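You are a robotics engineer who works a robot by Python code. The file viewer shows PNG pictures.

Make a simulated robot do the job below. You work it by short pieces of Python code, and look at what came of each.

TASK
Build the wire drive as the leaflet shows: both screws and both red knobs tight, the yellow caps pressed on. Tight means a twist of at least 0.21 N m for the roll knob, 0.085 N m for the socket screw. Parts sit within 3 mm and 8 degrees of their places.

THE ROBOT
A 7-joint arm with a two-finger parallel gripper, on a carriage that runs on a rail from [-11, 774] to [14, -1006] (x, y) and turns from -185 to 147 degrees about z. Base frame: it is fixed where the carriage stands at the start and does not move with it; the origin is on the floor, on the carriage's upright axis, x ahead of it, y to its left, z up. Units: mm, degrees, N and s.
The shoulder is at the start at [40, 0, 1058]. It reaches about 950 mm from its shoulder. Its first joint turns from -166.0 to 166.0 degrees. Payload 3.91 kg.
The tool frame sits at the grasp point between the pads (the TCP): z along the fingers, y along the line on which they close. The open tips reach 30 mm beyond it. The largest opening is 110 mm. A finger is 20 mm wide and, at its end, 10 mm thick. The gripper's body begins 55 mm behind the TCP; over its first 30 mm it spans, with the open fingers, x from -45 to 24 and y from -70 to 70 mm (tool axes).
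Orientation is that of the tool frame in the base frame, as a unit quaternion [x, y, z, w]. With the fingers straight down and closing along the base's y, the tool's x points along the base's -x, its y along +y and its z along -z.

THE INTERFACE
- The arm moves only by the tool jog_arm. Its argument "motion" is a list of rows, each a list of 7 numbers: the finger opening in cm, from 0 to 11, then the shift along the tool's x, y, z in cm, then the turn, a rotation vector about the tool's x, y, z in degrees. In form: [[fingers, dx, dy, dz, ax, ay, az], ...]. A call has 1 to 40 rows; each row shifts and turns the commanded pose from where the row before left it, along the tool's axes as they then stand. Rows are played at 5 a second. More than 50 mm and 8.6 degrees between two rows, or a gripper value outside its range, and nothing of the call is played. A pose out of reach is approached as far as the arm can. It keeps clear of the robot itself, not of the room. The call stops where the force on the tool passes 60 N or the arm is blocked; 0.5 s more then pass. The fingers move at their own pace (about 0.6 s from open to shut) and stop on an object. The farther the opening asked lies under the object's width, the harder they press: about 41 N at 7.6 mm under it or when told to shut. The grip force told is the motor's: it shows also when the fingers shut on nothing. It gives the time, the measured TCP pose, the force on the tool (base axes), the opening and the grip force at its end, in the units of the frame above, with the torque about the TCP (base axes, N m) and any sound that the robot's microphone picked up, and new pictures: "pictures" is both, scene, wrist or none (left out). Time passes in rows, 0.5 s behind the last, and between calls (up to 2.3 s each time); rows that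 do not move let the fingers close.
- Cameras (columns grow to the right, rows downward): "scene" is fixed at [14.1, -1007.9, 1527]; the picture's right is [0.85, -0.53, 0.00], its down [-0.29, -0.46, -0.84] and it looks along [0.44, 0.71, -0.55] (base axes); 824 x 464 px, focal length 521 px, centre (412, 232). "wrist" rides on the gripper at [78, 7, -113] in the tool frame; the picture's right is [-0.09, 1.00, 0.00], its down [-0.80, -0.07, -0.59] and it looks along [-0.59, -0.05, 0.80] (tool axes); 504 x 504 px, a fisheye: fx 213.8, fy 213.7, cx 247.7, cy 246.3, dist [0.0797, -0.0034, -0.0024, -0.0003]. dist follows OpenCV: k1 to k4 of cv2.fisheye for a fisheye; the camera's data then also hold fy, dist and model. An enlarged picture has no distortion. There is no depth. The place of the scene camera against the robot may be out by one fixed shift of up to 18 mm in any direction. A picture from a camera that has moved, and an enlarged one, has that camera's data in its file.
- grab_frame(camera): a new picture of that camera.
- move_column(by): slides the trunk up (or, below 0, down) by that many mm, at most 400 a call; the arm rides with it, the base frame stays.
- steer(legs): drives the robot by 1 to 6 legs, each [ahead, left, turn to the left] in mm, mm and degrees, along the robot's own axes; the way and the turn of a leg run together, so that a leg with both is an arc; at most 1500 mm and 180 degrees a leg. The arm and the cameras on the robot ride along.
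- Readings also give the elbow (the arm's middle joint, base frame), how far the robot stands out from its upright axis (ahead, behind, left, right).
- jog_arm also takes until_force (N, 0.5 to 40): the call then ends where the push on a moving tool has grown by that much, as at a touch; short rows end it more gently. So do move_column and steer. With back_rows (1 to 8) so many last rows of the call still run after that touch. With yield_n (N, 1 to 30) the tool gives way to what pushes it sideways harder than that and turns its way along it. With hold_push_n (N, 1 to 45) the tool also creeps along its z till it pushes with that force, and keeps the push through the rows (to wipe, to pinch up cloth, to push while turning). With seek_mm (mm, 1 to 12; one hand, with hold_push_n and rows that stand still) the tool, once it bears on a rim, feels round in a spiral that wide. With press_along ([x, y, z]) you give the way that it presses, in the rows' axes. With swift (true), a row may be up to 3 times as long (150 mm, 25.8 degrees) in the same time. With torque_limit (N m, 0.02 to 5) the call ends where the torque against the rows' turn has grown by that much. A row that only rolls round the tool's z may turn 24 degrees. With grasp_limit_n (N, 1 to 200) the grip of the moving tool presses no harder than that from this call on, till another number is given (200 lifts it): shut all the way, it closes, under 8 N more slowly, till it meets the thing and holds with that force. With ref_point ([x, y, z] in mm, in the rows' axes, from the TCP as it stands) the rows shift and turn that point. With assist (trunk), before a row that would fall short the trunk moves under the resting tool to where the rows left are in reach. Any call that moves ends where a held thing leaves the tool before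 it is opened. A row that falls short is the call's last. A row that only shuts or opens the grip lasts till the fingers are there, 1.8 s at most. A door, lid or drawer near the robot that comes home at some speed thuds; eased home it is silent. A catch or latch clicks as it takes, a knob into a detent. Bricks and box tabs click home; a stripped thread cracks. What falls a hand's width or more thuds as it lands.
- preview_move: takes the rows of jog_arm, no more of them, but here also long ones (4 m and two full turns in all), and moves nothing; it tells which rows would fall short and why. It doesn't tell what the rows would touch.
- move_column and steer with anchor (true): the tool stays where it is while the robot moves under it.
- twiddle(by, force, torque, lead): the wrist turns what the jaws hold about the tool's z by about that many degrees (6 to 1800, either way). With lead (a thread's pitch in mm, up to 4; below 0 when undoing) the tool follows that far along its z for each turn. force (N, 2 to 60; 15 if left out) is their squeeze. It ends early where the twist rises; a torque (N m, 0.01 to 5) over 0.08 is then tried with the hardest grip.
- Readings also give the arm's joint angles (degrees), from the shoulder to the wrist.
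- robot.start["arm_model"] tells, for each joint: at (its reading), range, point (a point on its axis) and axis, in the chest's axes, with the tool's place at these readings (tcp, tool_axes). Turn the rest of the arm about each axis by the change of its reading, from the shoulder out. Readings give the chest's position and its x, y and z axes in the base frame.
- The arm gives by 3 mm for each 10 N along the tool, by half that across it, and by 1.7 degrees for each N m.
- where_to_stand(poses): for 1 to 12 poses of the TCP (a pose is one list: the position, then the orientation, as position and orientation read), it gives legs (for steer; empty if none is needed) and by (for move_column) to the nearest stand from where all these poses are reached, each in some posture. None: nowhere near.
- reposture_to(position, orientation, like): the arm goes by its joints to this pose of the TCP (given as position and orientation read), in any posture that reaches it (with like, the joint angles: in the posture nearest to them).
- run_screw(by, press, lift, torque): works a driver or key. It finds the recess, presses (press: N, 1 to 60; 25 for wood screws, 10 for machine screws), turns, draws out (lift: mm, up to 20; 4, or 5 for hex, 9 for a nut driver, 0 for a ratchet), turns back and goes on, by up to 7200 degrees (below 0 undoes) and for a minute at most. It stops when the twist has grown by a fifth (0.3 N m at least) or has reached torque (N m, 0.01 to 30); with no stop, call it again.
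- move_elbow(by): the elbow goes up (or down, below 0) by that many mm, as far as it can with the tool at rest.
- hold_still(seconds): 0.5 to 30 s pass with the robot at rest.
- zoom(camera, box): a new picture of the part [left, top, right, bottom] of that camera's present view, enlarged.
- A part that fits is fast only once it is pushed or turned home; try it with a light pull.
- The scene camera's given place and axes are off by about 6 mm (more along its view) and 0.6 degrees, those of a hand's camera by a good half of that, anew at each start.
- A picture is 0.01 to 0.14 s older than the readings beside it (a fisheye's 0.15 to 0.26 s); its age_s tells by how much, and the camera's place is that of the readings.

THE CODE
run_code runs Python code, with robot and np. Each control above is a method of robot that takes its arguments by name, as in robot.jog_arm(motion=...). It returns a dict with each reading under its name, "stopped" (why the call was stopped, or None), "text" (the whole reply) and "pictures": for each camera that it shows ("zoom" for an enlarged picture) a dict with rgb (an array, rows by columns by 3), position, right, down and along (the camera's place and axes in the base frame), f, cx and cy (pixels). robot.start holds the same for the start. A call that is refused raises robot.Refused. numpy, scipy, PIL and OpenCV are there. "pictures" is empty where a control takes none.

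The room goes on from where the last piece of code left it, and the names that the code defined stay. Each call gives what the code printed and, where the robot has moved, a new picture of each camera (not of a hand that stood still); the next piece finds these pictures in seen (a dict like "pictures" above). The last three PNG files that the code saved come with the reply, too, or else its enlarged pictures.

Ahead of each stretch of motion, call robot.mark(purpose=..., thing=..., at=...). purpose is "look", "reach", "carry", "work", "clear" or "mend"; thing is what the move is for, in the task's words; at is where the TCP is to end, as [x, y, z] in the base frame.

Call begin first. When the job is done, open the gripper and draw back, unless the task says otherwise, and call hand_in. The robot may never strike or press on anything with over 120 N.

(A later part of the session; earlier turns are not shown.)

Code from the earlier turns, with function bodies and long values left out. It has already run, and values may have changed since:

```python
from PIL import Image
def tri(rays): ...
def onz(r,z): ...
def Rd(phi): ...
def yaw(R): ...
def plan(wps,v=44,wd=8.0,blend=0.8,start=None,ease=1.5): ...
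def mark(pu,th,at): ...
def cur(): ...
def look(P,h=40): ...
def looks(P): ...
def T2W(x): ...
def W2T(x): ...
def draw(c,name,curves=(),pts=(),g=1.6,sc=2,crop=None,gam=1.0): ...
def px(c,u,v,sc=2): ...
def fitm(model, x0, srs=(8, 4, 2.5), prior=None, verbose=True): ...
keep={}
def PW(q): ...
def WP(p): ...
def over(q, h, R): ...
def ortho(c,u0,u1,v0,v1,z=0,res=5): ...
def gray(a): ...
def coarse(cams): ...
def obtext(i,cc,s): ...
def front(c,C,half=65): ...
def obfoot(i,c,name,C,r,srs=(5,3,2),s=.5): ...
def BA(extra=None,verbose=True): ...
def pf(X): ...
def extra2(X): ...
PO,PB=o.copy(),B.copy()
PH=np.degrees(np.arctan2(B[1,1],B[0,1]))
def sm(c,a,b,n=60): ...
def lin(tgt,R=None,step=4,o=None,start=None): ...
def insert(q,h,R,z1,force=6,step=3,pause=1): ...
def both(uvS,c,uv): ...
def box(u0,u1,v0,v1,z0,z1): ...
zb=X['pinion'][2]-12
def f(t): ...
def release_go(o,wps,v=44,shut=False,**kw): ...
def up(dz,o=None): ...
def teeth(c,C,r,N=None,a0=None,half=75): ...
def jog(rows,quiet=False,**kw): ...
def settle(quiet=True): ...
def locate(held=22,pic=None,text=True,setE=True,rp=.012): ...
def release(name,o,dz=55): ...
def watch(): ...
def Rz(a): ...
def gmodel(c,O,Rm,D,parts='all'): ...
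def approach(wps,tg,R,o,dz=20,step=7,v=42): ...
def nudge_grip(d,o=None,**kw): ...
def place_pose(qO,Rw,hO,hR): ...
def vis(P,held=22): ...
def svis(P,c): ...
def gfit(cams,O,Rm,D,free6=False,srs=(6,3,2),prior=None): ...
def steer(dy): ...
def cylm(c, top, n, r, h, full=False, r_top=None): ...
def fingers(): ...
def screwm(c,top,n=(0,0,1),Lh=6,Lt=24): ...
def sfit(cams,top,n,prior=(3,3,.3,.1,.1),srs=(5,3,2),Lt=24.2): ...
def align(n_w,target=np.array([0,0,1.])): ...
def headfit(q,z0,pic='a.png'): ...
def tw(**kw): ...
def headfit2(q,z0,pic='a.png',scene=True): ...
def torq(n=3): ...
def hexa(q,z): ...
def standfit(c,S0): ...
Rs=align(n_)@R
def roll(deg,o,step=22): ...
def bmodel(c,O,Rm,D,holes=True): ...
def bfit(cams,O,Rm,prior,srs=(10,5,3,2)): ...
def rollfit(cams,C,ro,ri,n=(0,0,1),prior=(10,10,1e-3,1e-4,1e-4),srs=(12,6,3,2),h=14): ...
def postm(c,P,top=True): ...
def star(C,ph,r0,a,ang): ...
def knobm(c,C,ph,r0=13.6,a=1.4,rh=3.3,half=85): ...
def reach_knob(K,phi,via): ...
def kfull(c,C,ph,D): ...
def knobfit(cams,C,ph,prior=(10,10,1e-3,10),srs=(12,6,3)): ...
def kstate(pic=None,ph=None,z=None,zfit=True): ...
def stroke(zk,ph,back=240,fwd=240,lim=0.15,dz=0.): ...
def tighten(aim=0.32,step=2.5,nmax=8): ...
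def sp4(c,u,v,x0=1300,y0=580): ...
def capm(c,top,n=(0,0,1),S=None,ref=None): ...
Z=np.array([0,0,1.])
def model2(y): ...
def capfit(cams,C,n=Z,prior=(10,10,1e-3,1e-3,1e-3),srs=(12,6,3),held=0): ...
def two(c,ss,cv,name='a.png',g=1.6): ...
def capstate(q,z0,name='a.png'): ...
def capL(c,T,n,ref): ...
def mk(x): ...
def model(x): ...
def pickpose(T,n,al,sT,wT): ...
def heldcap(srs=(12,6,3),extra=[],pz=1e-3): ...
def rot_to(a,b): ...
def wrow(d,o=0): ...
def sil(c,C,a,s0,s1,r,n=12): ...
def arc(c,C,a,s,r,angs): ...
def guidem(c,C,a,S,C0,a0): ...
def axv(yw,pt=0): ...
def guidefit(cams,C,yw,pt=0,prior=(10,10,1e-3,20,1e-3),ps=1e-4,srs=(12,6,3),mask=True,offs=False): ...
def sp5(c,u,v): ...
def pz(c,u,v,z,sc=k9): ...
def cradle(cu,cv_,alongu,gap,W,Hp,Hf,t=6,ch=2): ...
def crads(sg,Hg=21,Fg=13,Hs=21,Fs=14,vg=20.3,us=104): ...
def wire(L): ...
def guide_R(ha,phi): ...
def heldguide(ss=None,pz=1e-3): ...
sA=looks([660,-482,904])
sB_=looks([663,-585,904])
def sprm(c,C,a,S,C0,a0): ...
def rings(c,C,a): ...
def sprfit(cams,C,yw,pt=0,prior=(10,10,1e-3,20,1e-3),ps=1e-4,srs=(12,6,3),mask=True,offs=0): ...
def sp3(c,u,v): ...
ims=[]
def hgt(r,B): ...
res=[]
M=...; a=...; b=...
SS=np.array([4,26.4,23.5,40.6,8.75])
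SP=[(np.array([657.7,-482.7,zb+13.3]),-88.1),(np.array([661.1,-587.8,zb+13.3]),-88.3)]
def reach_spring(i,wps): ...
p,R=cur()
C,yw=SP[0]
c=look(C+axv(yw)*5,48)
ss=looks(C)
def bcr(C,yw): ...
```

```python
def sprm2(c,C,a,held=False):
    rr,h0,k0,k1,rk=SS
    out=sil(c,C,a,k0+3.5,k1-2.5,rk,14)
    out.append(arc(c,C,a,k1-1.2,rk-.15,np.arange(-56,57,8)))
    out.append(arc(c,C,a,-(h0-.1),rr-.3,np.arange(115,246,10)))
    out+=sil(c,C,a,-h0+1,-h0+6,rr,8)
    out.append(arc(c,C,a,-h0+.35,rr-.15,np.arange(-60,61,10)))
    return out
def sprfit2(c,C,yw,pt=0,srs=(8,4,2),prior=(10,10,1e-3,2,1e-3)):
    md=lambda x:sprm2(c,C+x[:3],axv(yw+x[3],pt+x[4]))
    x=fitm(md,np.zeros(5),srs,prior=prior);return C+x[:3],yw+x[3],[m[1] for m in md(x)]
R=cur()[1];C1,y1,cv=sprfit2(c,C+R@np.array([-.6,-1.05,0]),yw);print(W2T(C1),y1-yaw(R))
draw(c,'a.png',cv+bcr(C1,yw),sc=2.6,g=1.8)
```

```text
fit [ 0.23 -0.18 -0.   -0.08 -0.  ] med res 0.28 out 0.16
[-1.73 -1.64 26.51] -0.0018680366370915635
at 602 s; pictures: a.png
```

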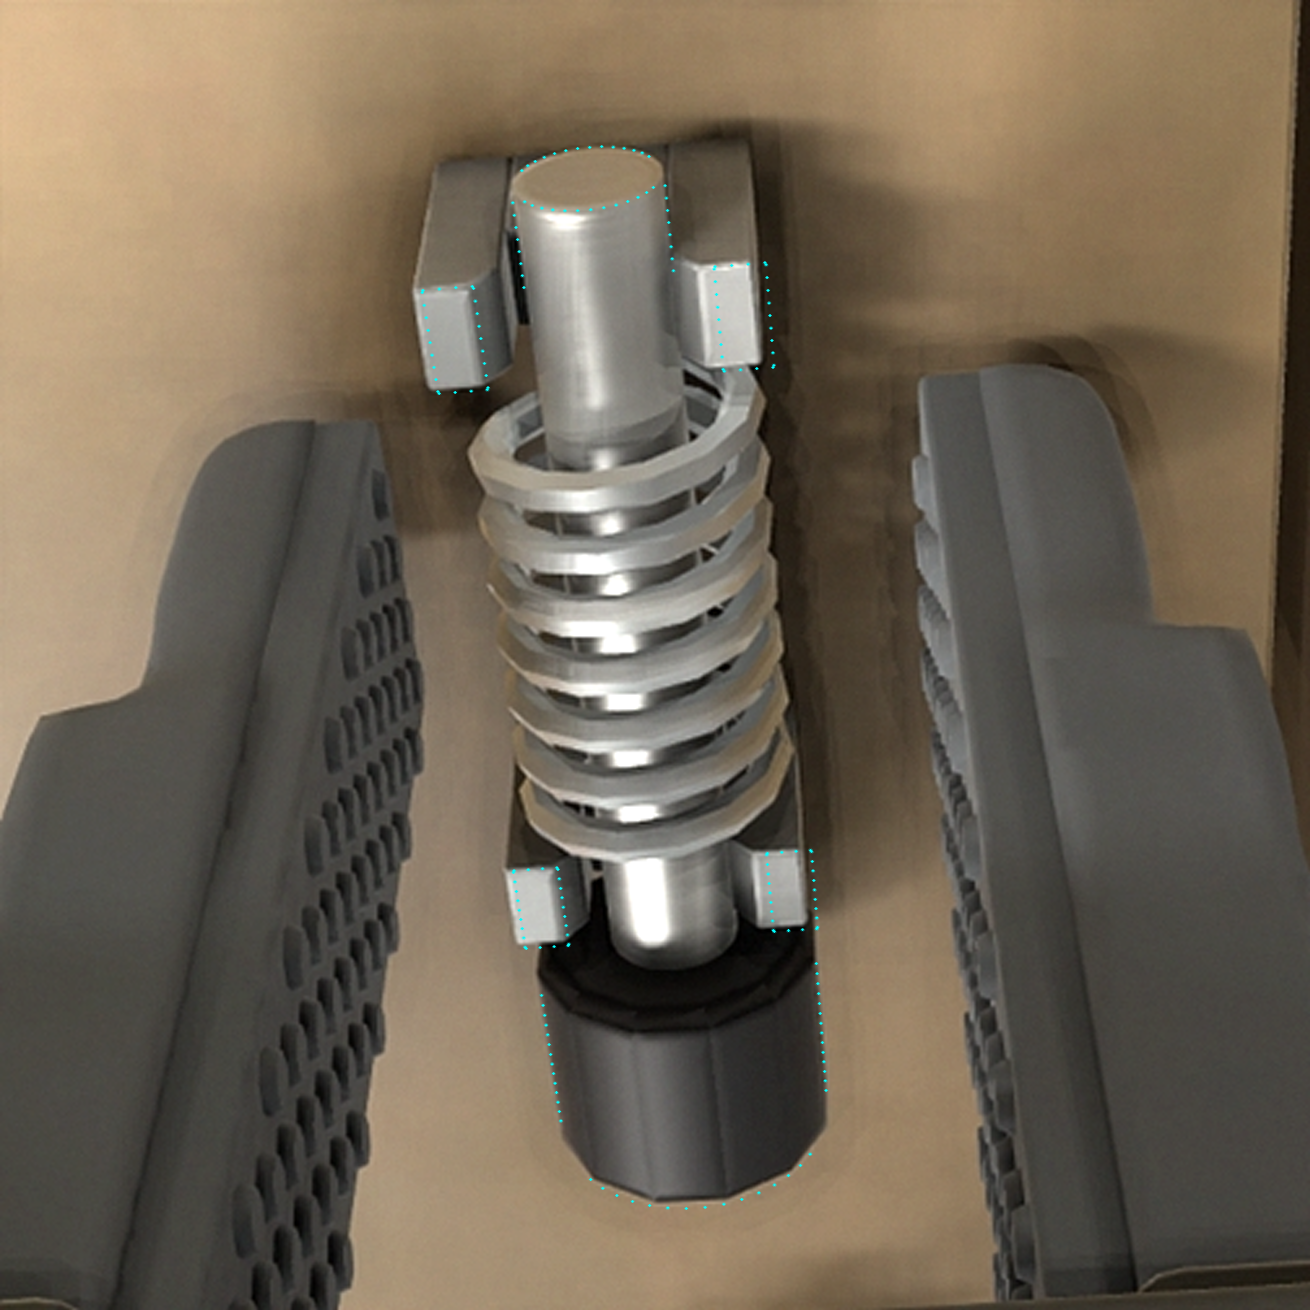

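```python
nudge_grip([-1.8,-1.7,-.2]);settle()
def heldspr(h,srs=(8,4,2)):
    c=look(T2W(h+np.array([-5,0,0])),48);R=cur()[1];a=R@hsa
    C1,y1,cv=sprfit2(c,T2W(h),np.degrees(np.arctan2(a[1],a[0])),np.degrees(np.arcsin(a[2])),srs=srs)
    print('tool',W2T(C1),'plate',WP(C1),'yaw-tool %.2f yaw-PH %.2f'%(y1-yaw(R),y1-PH));return c,C1,y1,cv
hsa=cur()[1].T@axv(y1)
c,C1,y1,cv=heldspr(np.array([0,-.1,26.7]));hS=W2T(C1);hsa=cur()[1].T@axv(y1)
draw(c,'a.png',cv,sc=2,g=1.8)
```

```text
t 603.3 p [ 656.3  -483.38  930.45] (meas-pred [-0.79  0.2   0.33]) yaw -88.19 z-axis [0.002, -0.004, -1.0] F [0.8, 0.0, -0.6] T [-0.01, 0.03, 0.01] open 14.9 grip 41.0 stopped None
    mean force: [0.07, -0.27, -0.2] | joint angles: [-3.2, 45.7, -16.0, 78.9, 13.5, 57.2, 72.5] | joints allow a turn about the tool's z of: [120.0, -280.0]
    err [ 0.45  1.17 -1.19] [-0.24 -0.08 -0.09]
mean F [0.1, -0.08, -0.05] T [0.0, -0.01, 0.0] err [ 0.5   1.22 -1.19] [-0.24 -0.08 -0.09]
fit [-0.03 -0.62 -0.   -0.   -0.  ] med res 0.35 out 0.21
tool [-0.61 -0.14 26.7 ] plate [571.43  18.24 -23.87] yaw-tool 0.01 yaw-PH -108.36
at 604 s; pictures: scene, wrist, a.png
```

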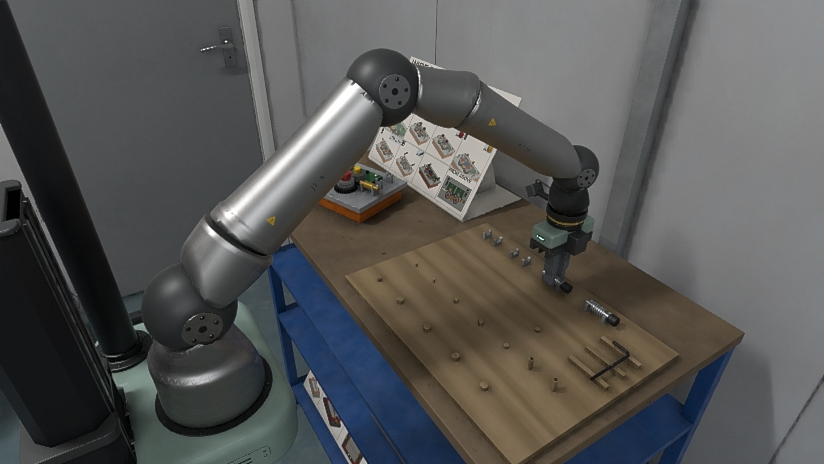

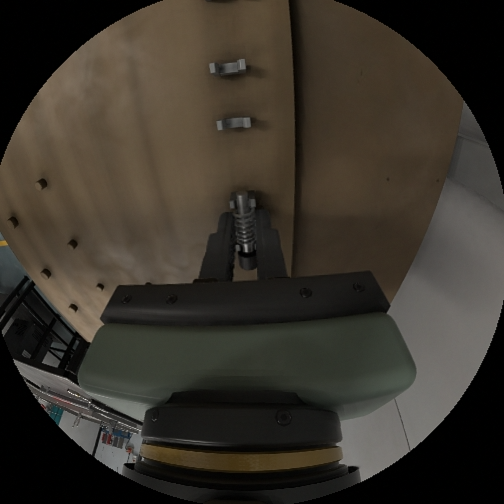

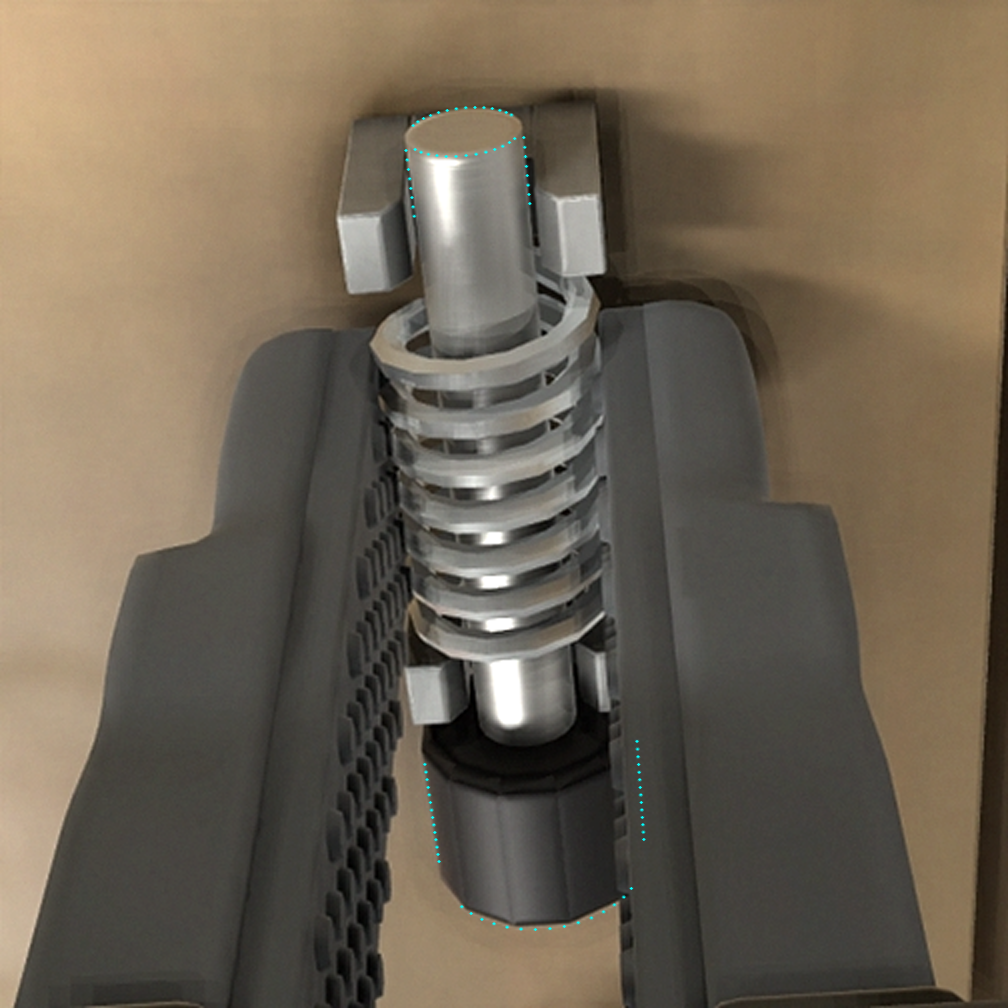

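```python
def carry_spring(q,vias):
    global Rs
    R0=Rd(PH);Rs=rot_to(R0@hsa,axv(PH))@R0;tg=over(q+[33],hS,Rs);p,R=cur()
    mark('carry','spring unit',over(q+[19.5],hS,Rs))
    rows=approach([(p+[0,0,25],R,0),(p+[-6,12,70],R,0)]+vias,tg,Rs,0,dz=12,step=6,v=46)
    pr=robot.preview_move(motion=rows)['text'];print(len(rows),pr);assert 'every row' in pr
    jog(rows);settle()
    locate(held=14,pic='b.png')
carry_spring([-104.1,71.2],[(np.array([570,-230,1035.]),Rd(-45),0),(np.array([505,50,1035.]),Rd(8),0)])
c,C1,y1,cv=heldspr(hS);ss=looks(T2W(hS))
def scr(sg,du=0,dv=0): return wire(cradle(sg*104+du,51.7+dv,0,9,17.8,22.5,15.5)+cradle(sg*104+du,89.7+dv,0,9,17.8,22.5,15.5))
two(c,ss,[cv+scr(-1),[m[1] for m in sprm(ss,C1,axv(y1),SS,C1,axv(y1))]+scr(-1)])
```

```text
21 every row is in reach
t 608.4 p [470.64 166.81 990.21] (meas-pred [-1.37 -1.37  2.81]) yaw 20.19 z-axis [-0.0, 0.006, -1.0] F [0.7, -0.9, -1.0] T [0.0, -0.04, 0.0] open 14.9 grip 40.8 stopped None
    joint angles: [-50.6, 62.5, 9.8, 34.8, -8.5, 82.9, 35.9] | joints allow a turn about the tool's z of: [140.0, -220.0]
    err [ 0.12  0.33 -1.36] [ 0.01  0.15 -0.07]
mean F [0.33, 0.18, -0.22] T [-0.03, 0.0, -0.01] err [-0.18  0.3  -1.28] [-0.    0.19 -0.01]
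locate [-0.03 -0.12 -0.09  0.01  0.01  0.01] ncc 0.99 med [(0, 0.17), (1, 0.27), (2, 0.19), (3, 0.13), (5, 0.68), (6, 0.09), (7, 0.11)]
fit [ 0.03 -0.08 -0.   -0.26 -0.  ] med res 0.29 out 0.19
tool [-0.61 -0.23 26.7 ] plate [-103.31   69.1    35.78] yaw-tool -0.26 yaw-PH -0.18
at 609 s; pictures: scene, wrist, b.png, a.png
```

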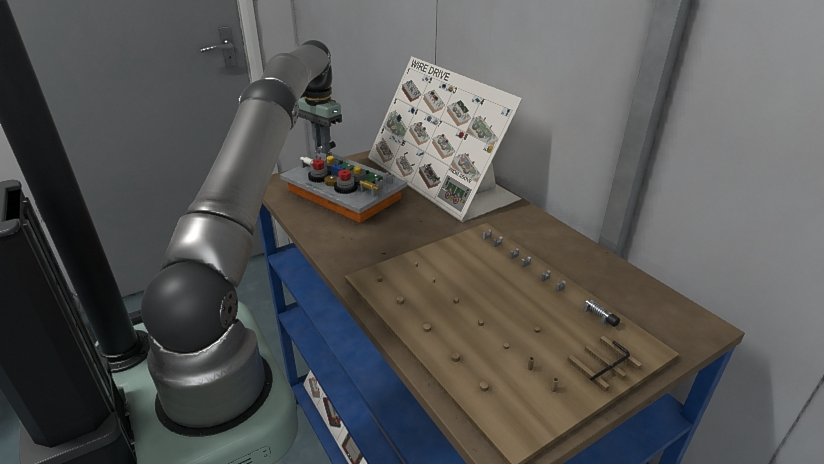

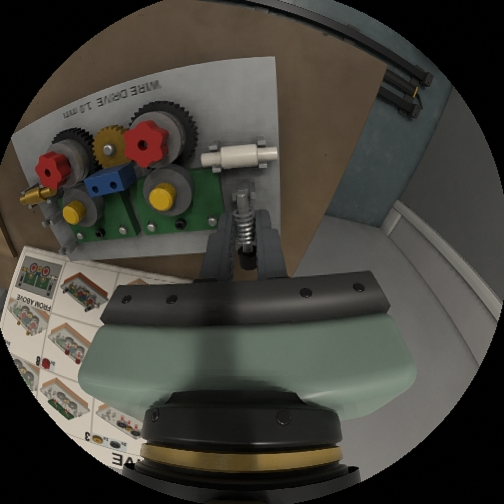

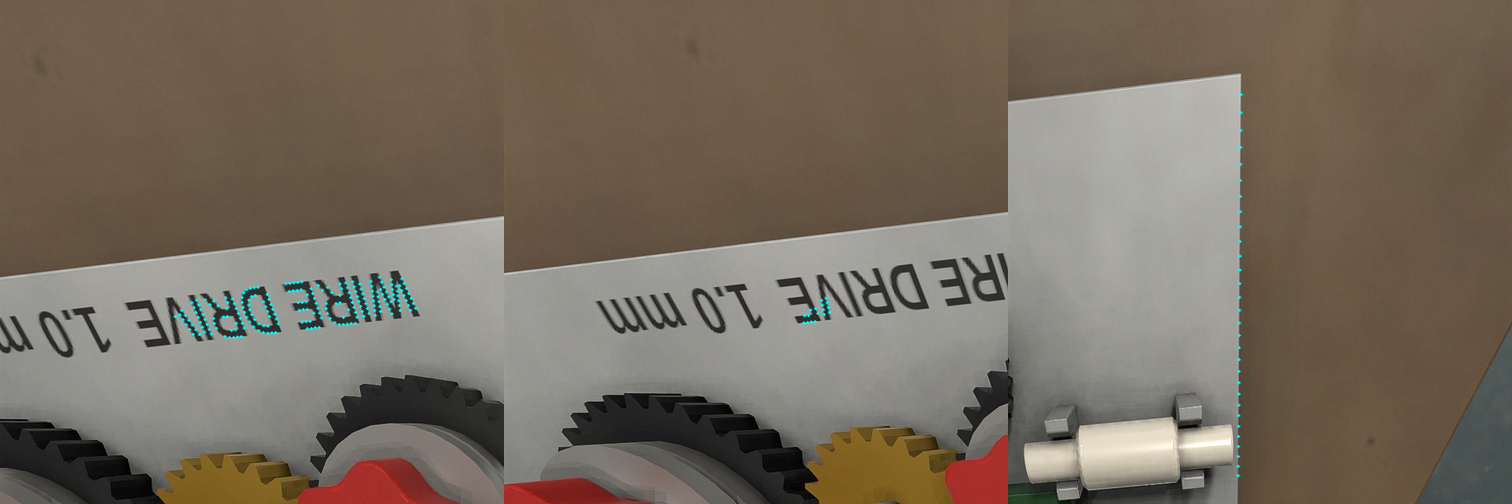

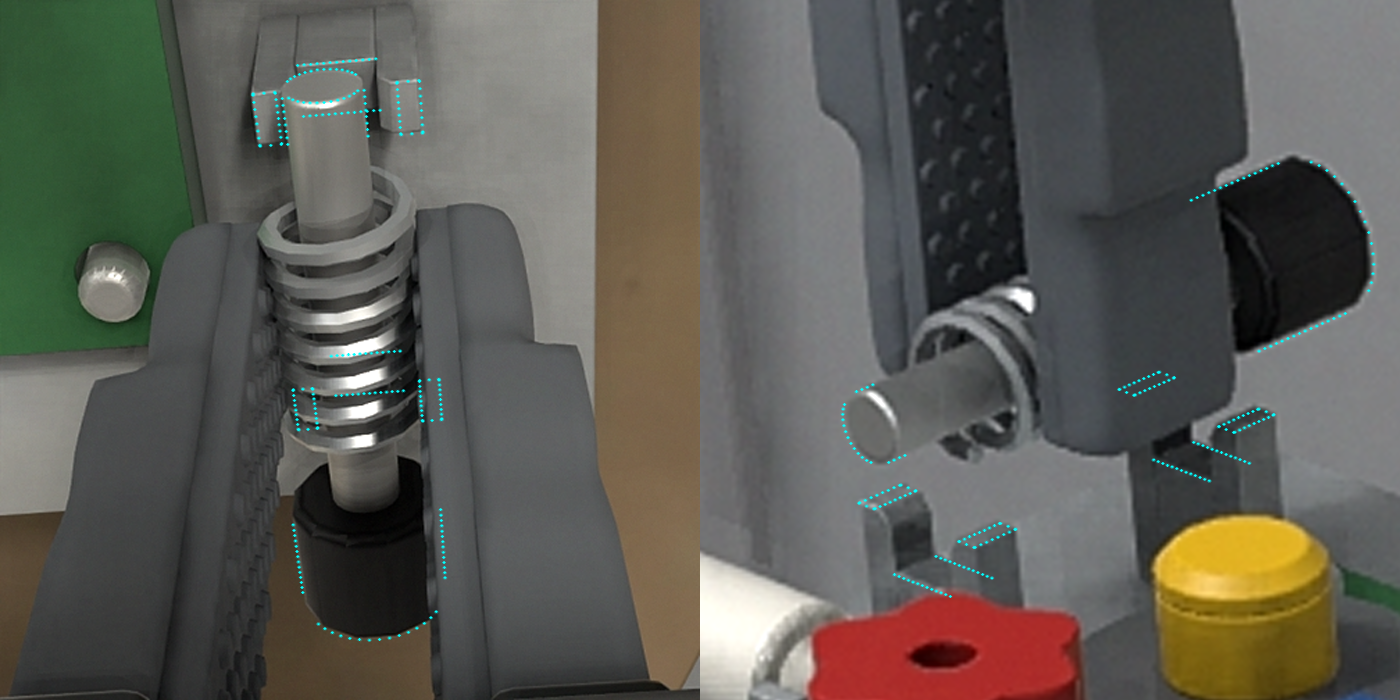

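```python
hS=np.array([-.61,-.18,26.7]);hsa=cur()[1].T@axv(y1+.15);R0=Rd(PH);Rs=rot_to(R0@hsa,axv(PH))@R0
r=insert([-104.05,71.0],hS,Rs,18.6,force=4,step=2);settle();locate(held=14)
c,C1,y1,cv=heldspr(hS);ss=looks(T2W(hS));C0=PW([-104,71,19.5])
two(c,ss,[cv+scr(-1),[m[1] for m in sprm(ss,C0,axv(PH),SS,C0,axv(PH))]+scr(-1)])
```

```text
t 611.5 p [472.5  168.24 973.78] (meas-pred [1.1  0.21 1.43]) yaw 20.15 z-axis [0.006, 0.003, -1.0] F [0.3, 0.7, 1.6] T [0.03, 0.08, -0.01] open 14.9 grip 41.2 stopped None
    joint angles: [-50.8, 63.5, 9.5, 35.5, -8.8, 81.2, 36.1] | joints allow a turn about the tool's z of: [140.0, -220.0]
    err [0.93 0.41 0.03] [ 0.16 -0.1  -0.14]
held at [-103.97   71.75   19.38]
mean F [0.29, 0.67, 2.12] T [0.0, 0.04, -0.05] err [0.92 0.3  0.02] [ 0.11 -0.09 -0.14]
locate [-0.88 -0.29  0.01  0.01  0.01  0.01] ncc 0.98 med [(0, 0.14), (2, 0.11), (3, 0.35), (5, 1.14), (6, 0.32), (7, 0.09)]
fit [ 0.05  0.01 -0.   -0.13 -0.  ] med res 0.33 out 0.20
tool [-0.66 -0.18 26.7 ] plate [-103.87   71.14   19.79] yaw-tool -0.24 yaw-PH -0.25
at 612 s; pictures: scene, wrist, a.png
```

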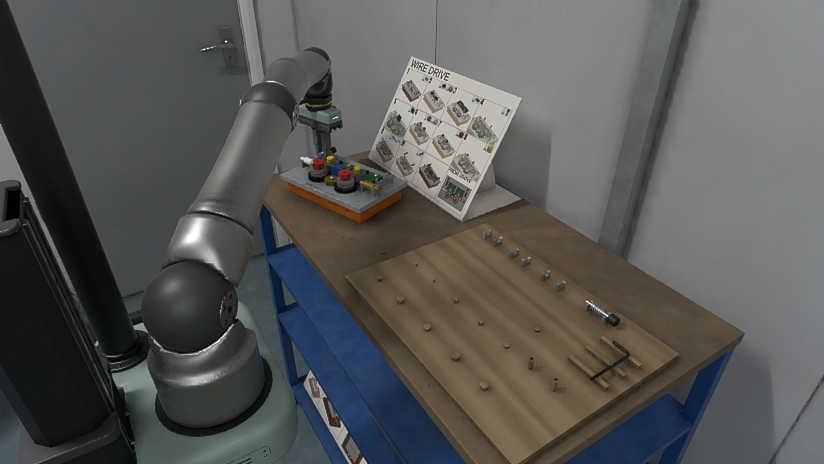

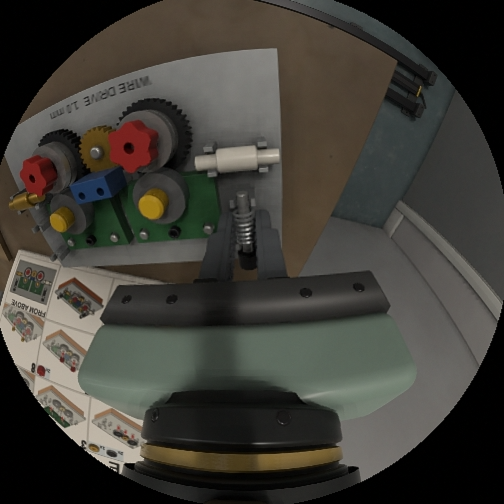

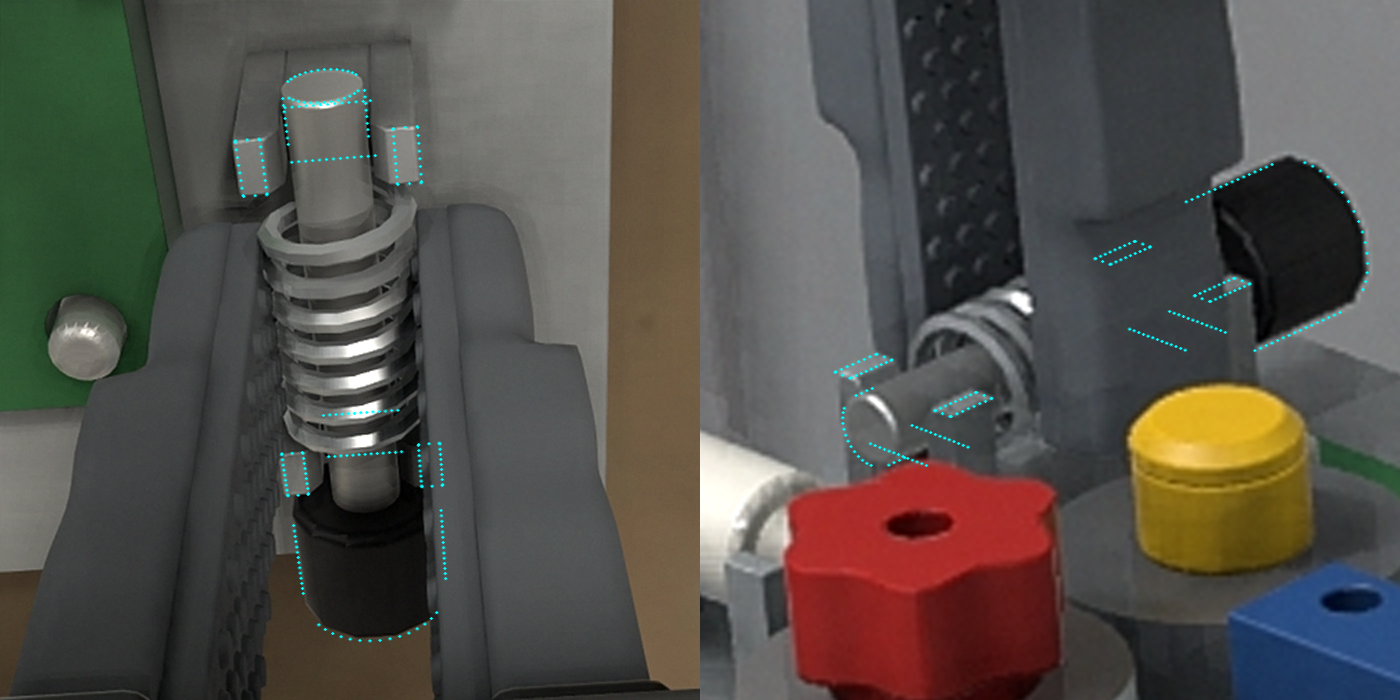

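```python
dw=WP(onz(px(c,85,347,700/504),PO[2]+17));print(dw);assert dw[0]-4>-104+11+10+1
release('spring unit',22);p,R=cur()
reach_spring(1,[(p+[0,0,30],R,22),(p+[8,-45,62],Rd(14),24),(np.array([560,-200,1040.]),Rd(-25),28),(np.array([640,-490,1020.]),Rd(-70),30)])
C,yw=SP[1];c=look(C+axv(yw)*5,48);ss=looks(C)
two(c,ss,[[m[1] for m in sprm2(c,C,axv(yw))]+bcr(C,yw),[m[1] for m in sprm(ss,C,axv(yw),SS,C,axv(yw))]+bcr(C,yw)+fingers()]);print(W2T(C),yaw(cur()[1]))
R=cur()[1];C1,y1,cv=sprfit2(c,C,yw,srs=(16,8,4,2));print(W2T(C1),y1-yaw(R))
draw(c,'b.png',cv+bcr(C1,yw),sc=2,g=1.8)
```

```text
[-74.4   74.26  17.  ]
24 every row is in reach
t 617.9 p [ 663.6  -587.56  932.29] (meas-pred [2.5  0.24 1.46]) yaw -88.31 z-axis [0.002, -0.003, -1.0] F [-0.7, 0.3, -0.7] T [0.01, 0.05, 0.01] open 29.5 grip 0.0 stopped None
    joint angles: [6.0, 50.1, -17.6, 70.5, 15.2, 61.5, 63.3] | joints allow a turn about the tool's z of: [130.0, -270.0]
    err [ 0.92 -0.29 -0.79] [-0.08 -0.1  -0.11]
mean F [-0.23, 0.04, -0.03] T [-0.05, -0.02, 0.03] err [ 0.92 -0.39 -0.64] [-0.08 -0.11 -0.12]
[ 0.   -2.57 28.85] -88.30565901594349
fit [-1.53 -1.78 -0.    0.1  -0.  ] med res 0.28 out 0.02
[-1.73 -4.15 28.86] 0.10423461633864406
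at 618 s; pictures: scene, wrist, a.png, b.png
```

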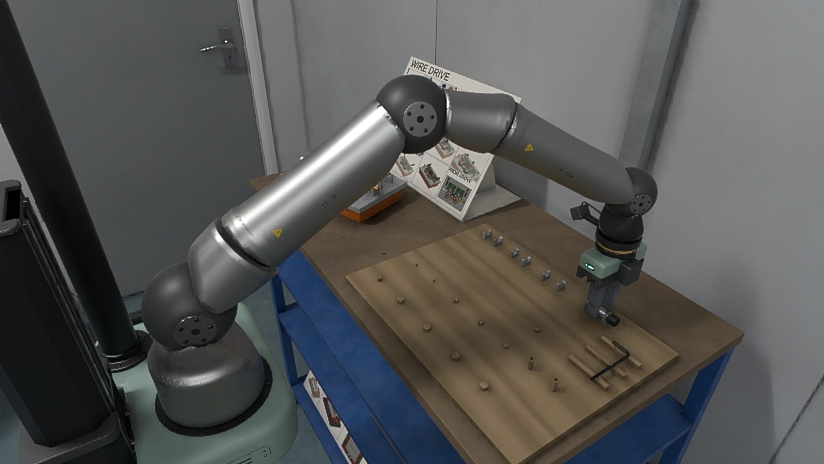

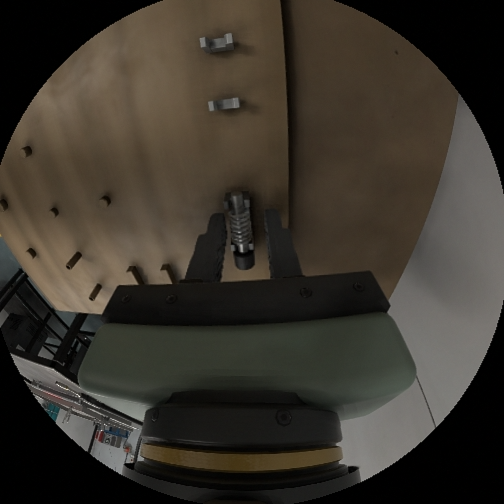

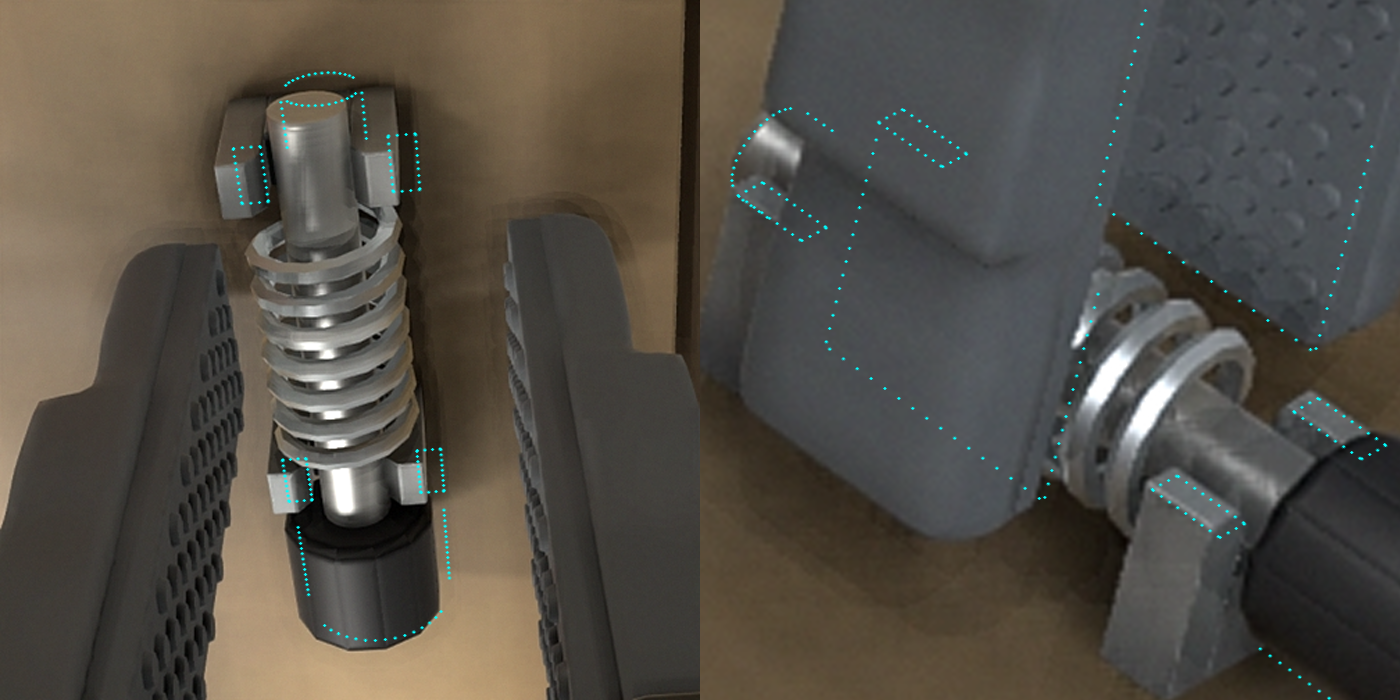

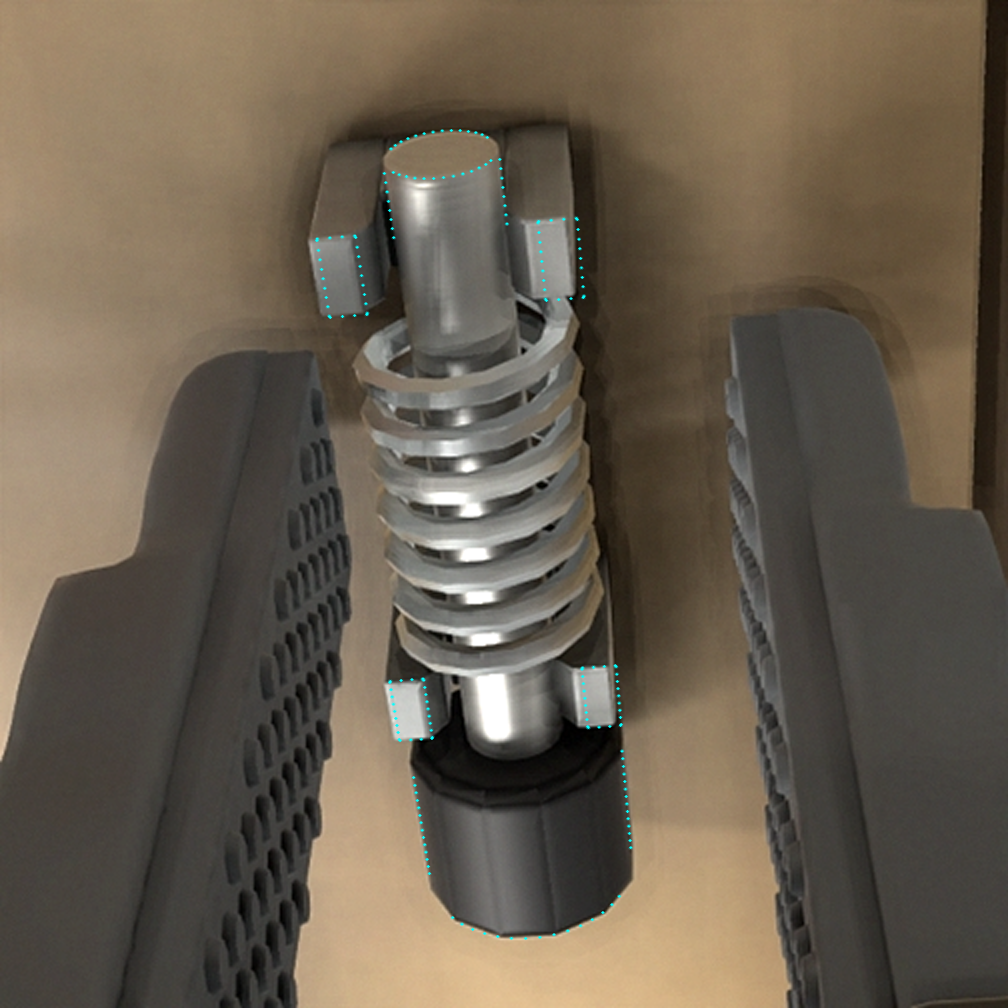

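```python
nudge_grip([-1.7,-4.2,1.7]);settle()
hsa=cur()[1].T@axv(y1)
c,C1,y1,cv=heldspr(np.array([-.2,-.1,26.8]));hS=W2T(C1);hsa=cur()[1].T@axv(y1)
draw(c,'a.png',cv,sc=2,g=1.8)
```

```text
t 619.6 p [ 660.01 -589.16  930.53] (meas-pred [ 0.85  0.47 -0.25]) yaw -88.34 z-axis [0.002, -0.002, -1.0] F [0.1, 0.6, 0.0] T [-0.01, 0.02, -0.02] open 14.6 grip 40.9 stopped None
    mean force: [-0.02, 0.11, -0.2] | joint angles: [6.1, 49.6, -17.6, 71.7, 15.2, 60.8, 63.0] | joints allow a turn about the tool's z of: [130.0, -270.0]
    err [ 1.78  0.12 -0.94] [-0.01 -0.09 -0.15]
mean F [0.39, 0.04, 0.04] T [-0.01, -0.03, -0.01] err [ 1.77  0.12 -0.94] [-0.01 -0.09 -0.15]
fit [-0.1  -0.25 -0.   -0.04 -0.  ] med res 0.23 out 0.13
tool [-0.45 -0.2  26.8 ] plate [671.86 -14.42 -24.03] yaw-tool 0.10 yaw-PH -108.42
at 620 s; pictures: scene, wrist, a.png
```

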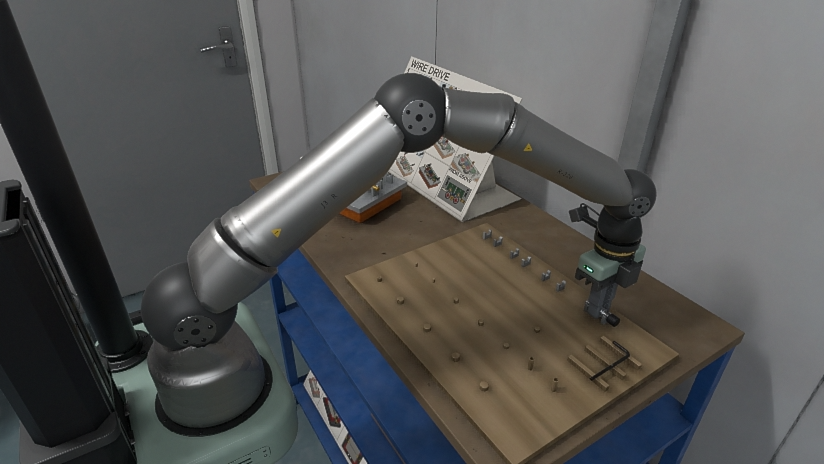

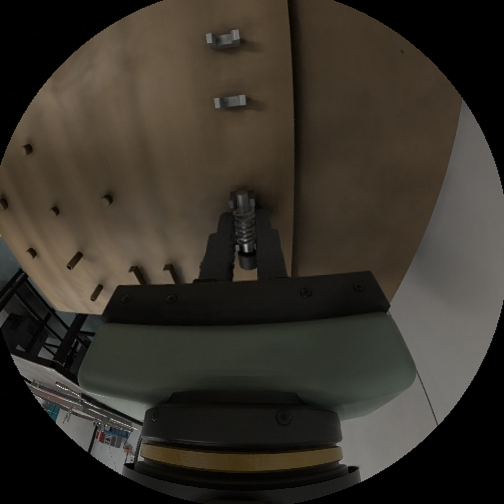

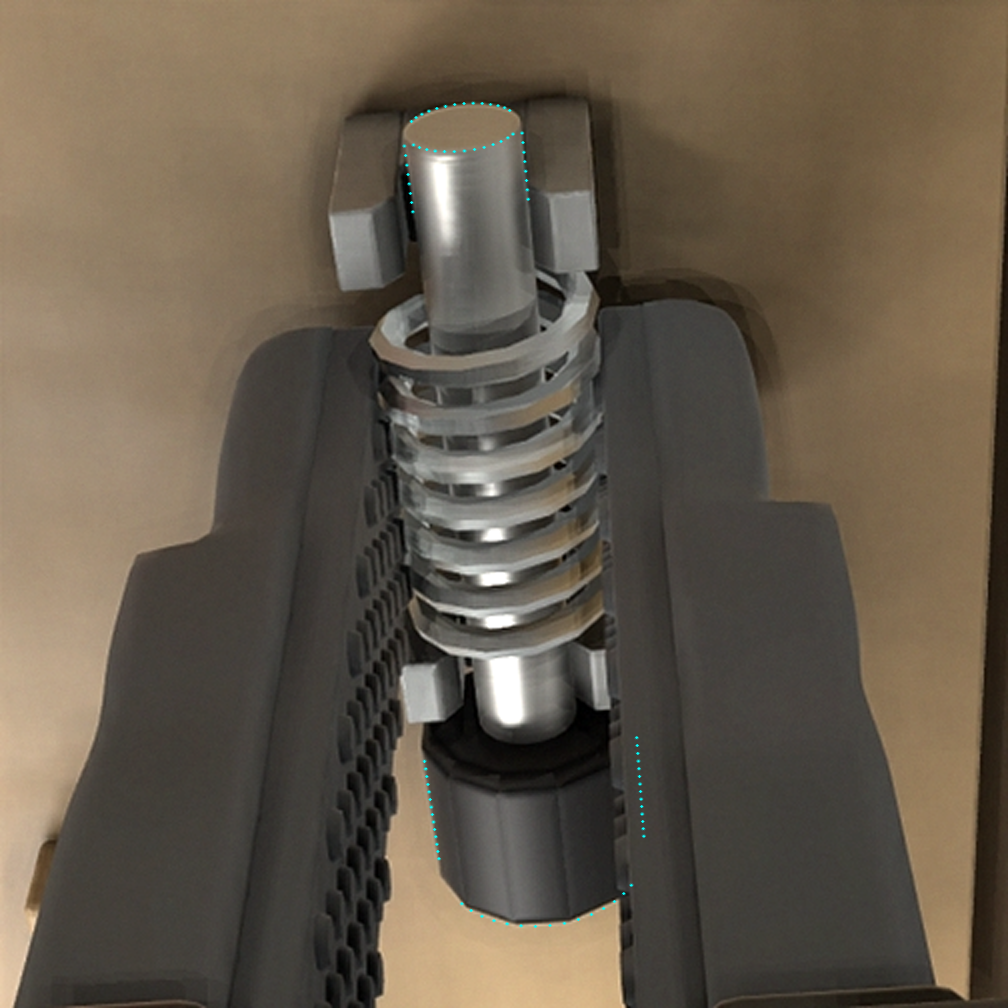

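```python
carry_spring([104,70.8],[(np.array([590,-280,1030.]),Rd(-35),0)])
c,C1,y1,cv=heldspr(hS);ss=looks(T2W(hS))
two(c,ss,[cv+scr(1,0,-.3),[m[1] for m in sprm(ss,C1,axv(y1),SS,C1,axv(y1))]+scr(1,0,-.3)])
```

```text
21 every row is in reach
t 624.7 p [540.84 -27.06 987.53] (meas-pred [-2.76  0.09  0.03]) yaw 20.10 z-axis [0.005, 0.003, -1.0] F [-0.1, -0.2, -0.1] T [-0.03, -0.01, 0.04] open 14.6 grip 40.4 stopped None
    joint angles: [-32.4, 42.8, 9.0, 73.2, -6.8, 64.3, 21.7] | joints allow a turn about the tool's z of: [180.0, -220.0]
    err [ 0.31  0.47 -1.19] [ 0.11 -0.26 -0.13]
mean F [0.23, -0.05, -0.44] T [-0.02, -0.01, -0.02] err [ 0.41  0.53 -0.84] [ 0.12 -0.26 -0.13]
locate [-0.11 -0.37 -0.86  0.   -0.    0.01] ncc 0.98 med [(1, 0.16), (3, 4.76), (4, 0.31), (5, 1.13), (6, 0.1), (7, 0.35)]
fit [-0.   -0.01 -0.   -0.08 -0.  ] med res 0.28 out 0.13
tool [-0.45 -0.21 26.8 ] plate [103.23  68.17  32.41] yaw-tool 0.02 yaw-PH -0.05
at 625 s; pictures: scene, wrist, b.png, a.png
```

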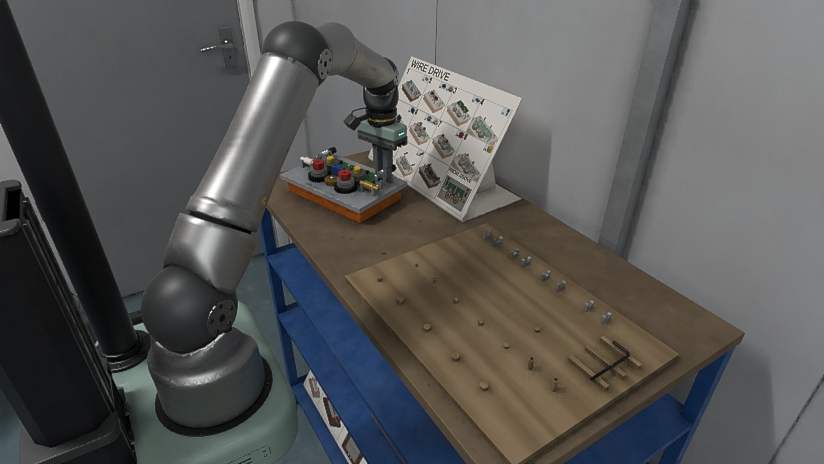

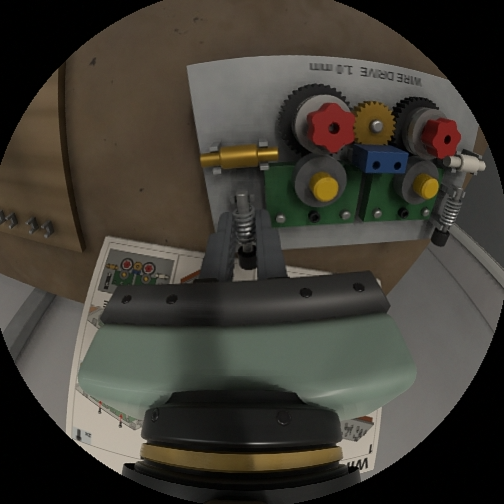

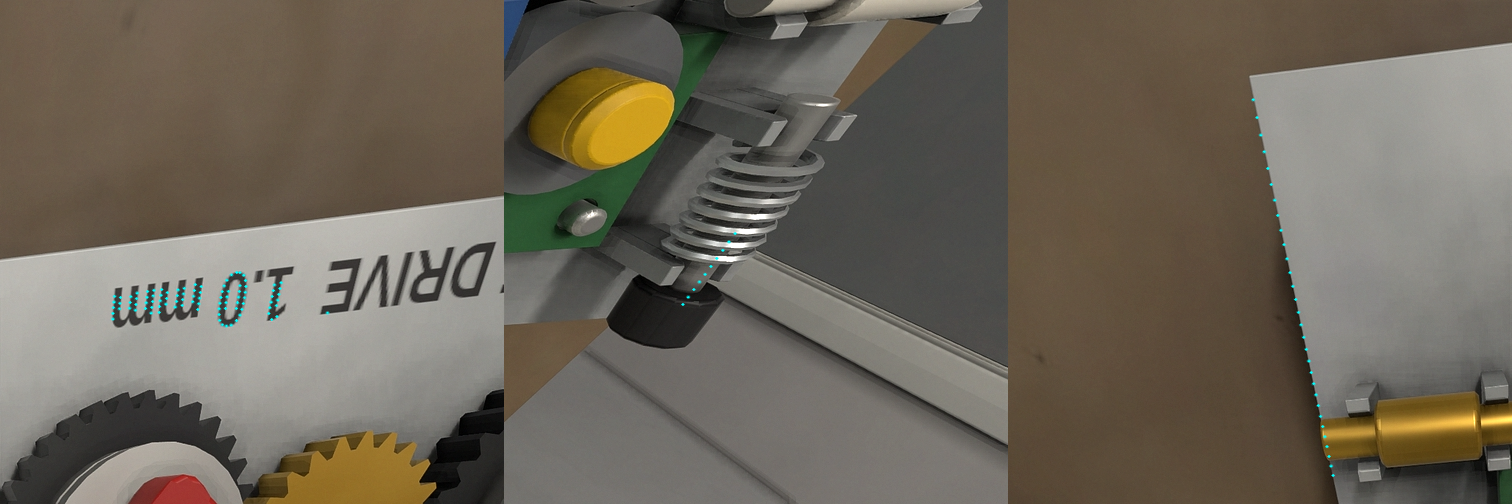

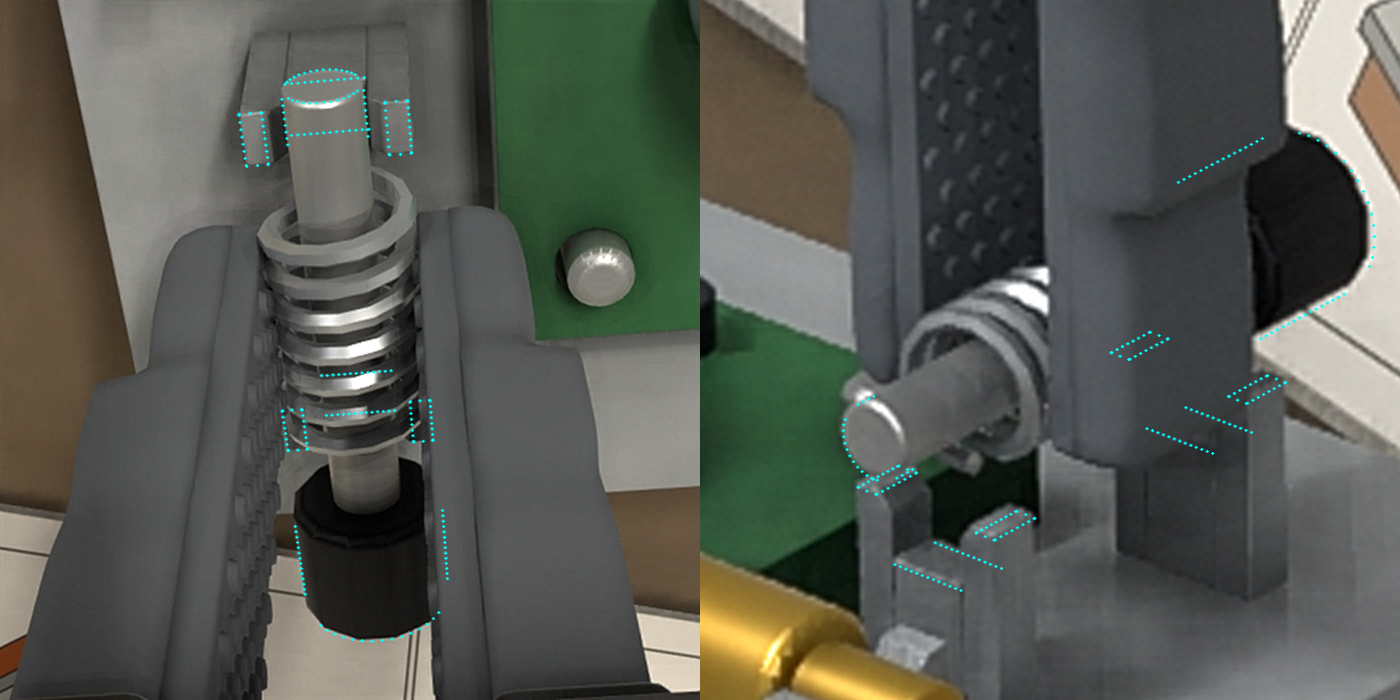

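```python
hS=np.array([-.3,-.2,26.5]);hsa=cur()[1].T@axv(y1);R0=Rd(PH);Rs=rot_to(R0@hsa,axv(PH))@R0
r=insert([104.05,70.75],hS,Rs,18.6,force=4,step=2);settle();locate(held=14)
c,C1,y1,cv=heldspr(hS);ss=looks(T2W(hS));C0=PW([104,70.7,19.6])
two(c,ss,[cv+scr(1,0,-.3),[m[1] for m in sprm(ss,C0,axv(PH),SS,C0,axv(PH))]+scr(1,0,-.3)])
```

```text
t 627.5 p [543.7  -27.54 973.62] (meas-pred [ 0.13 -0.63  1.52]) yaw 20.13 z-axis [0.004, 0.002, -1.0] F [0.0, -0.3, 2.4] T [-0.02, 0.03, 0.0] open 14.6 grip 41.6 stopped None
    joint angles: [-32.3, 44.0, 8.8, 73.1, -6.9, 63.2, 21.6] | joints allow a turn about the tool's z of: [180.0, -220.0]
    err [ 0.45 -0.47 -0.28] [ 0.13 -0.15 -0.15]
held at [104.37  70.65  19.42]
mean F [-0.03, 0.01, 2.25] T [-0.01, 0.1, 0.01] err [ 0.47 -0.43 -0.25] [ 0.12 -0.12 -0.15]
locate [ 0.53  0.58 -0.22  0.   -0.    0.01] ncc 0.97 med [(1, 0.34), (4, 0.31), (5, 0.35), (6, 0.1), (7, 0.06)]
fit [ 0.   0.  -0.  -0.2 -0. ] med res 0.32 out 0.15
tool [-0.3 -0.2 26.5] plate [104.17  71.33  19.65] yaw-tool -0.18 yaw-PH -0.22
at 628 s; pictures: scene, wrist, a.png
```

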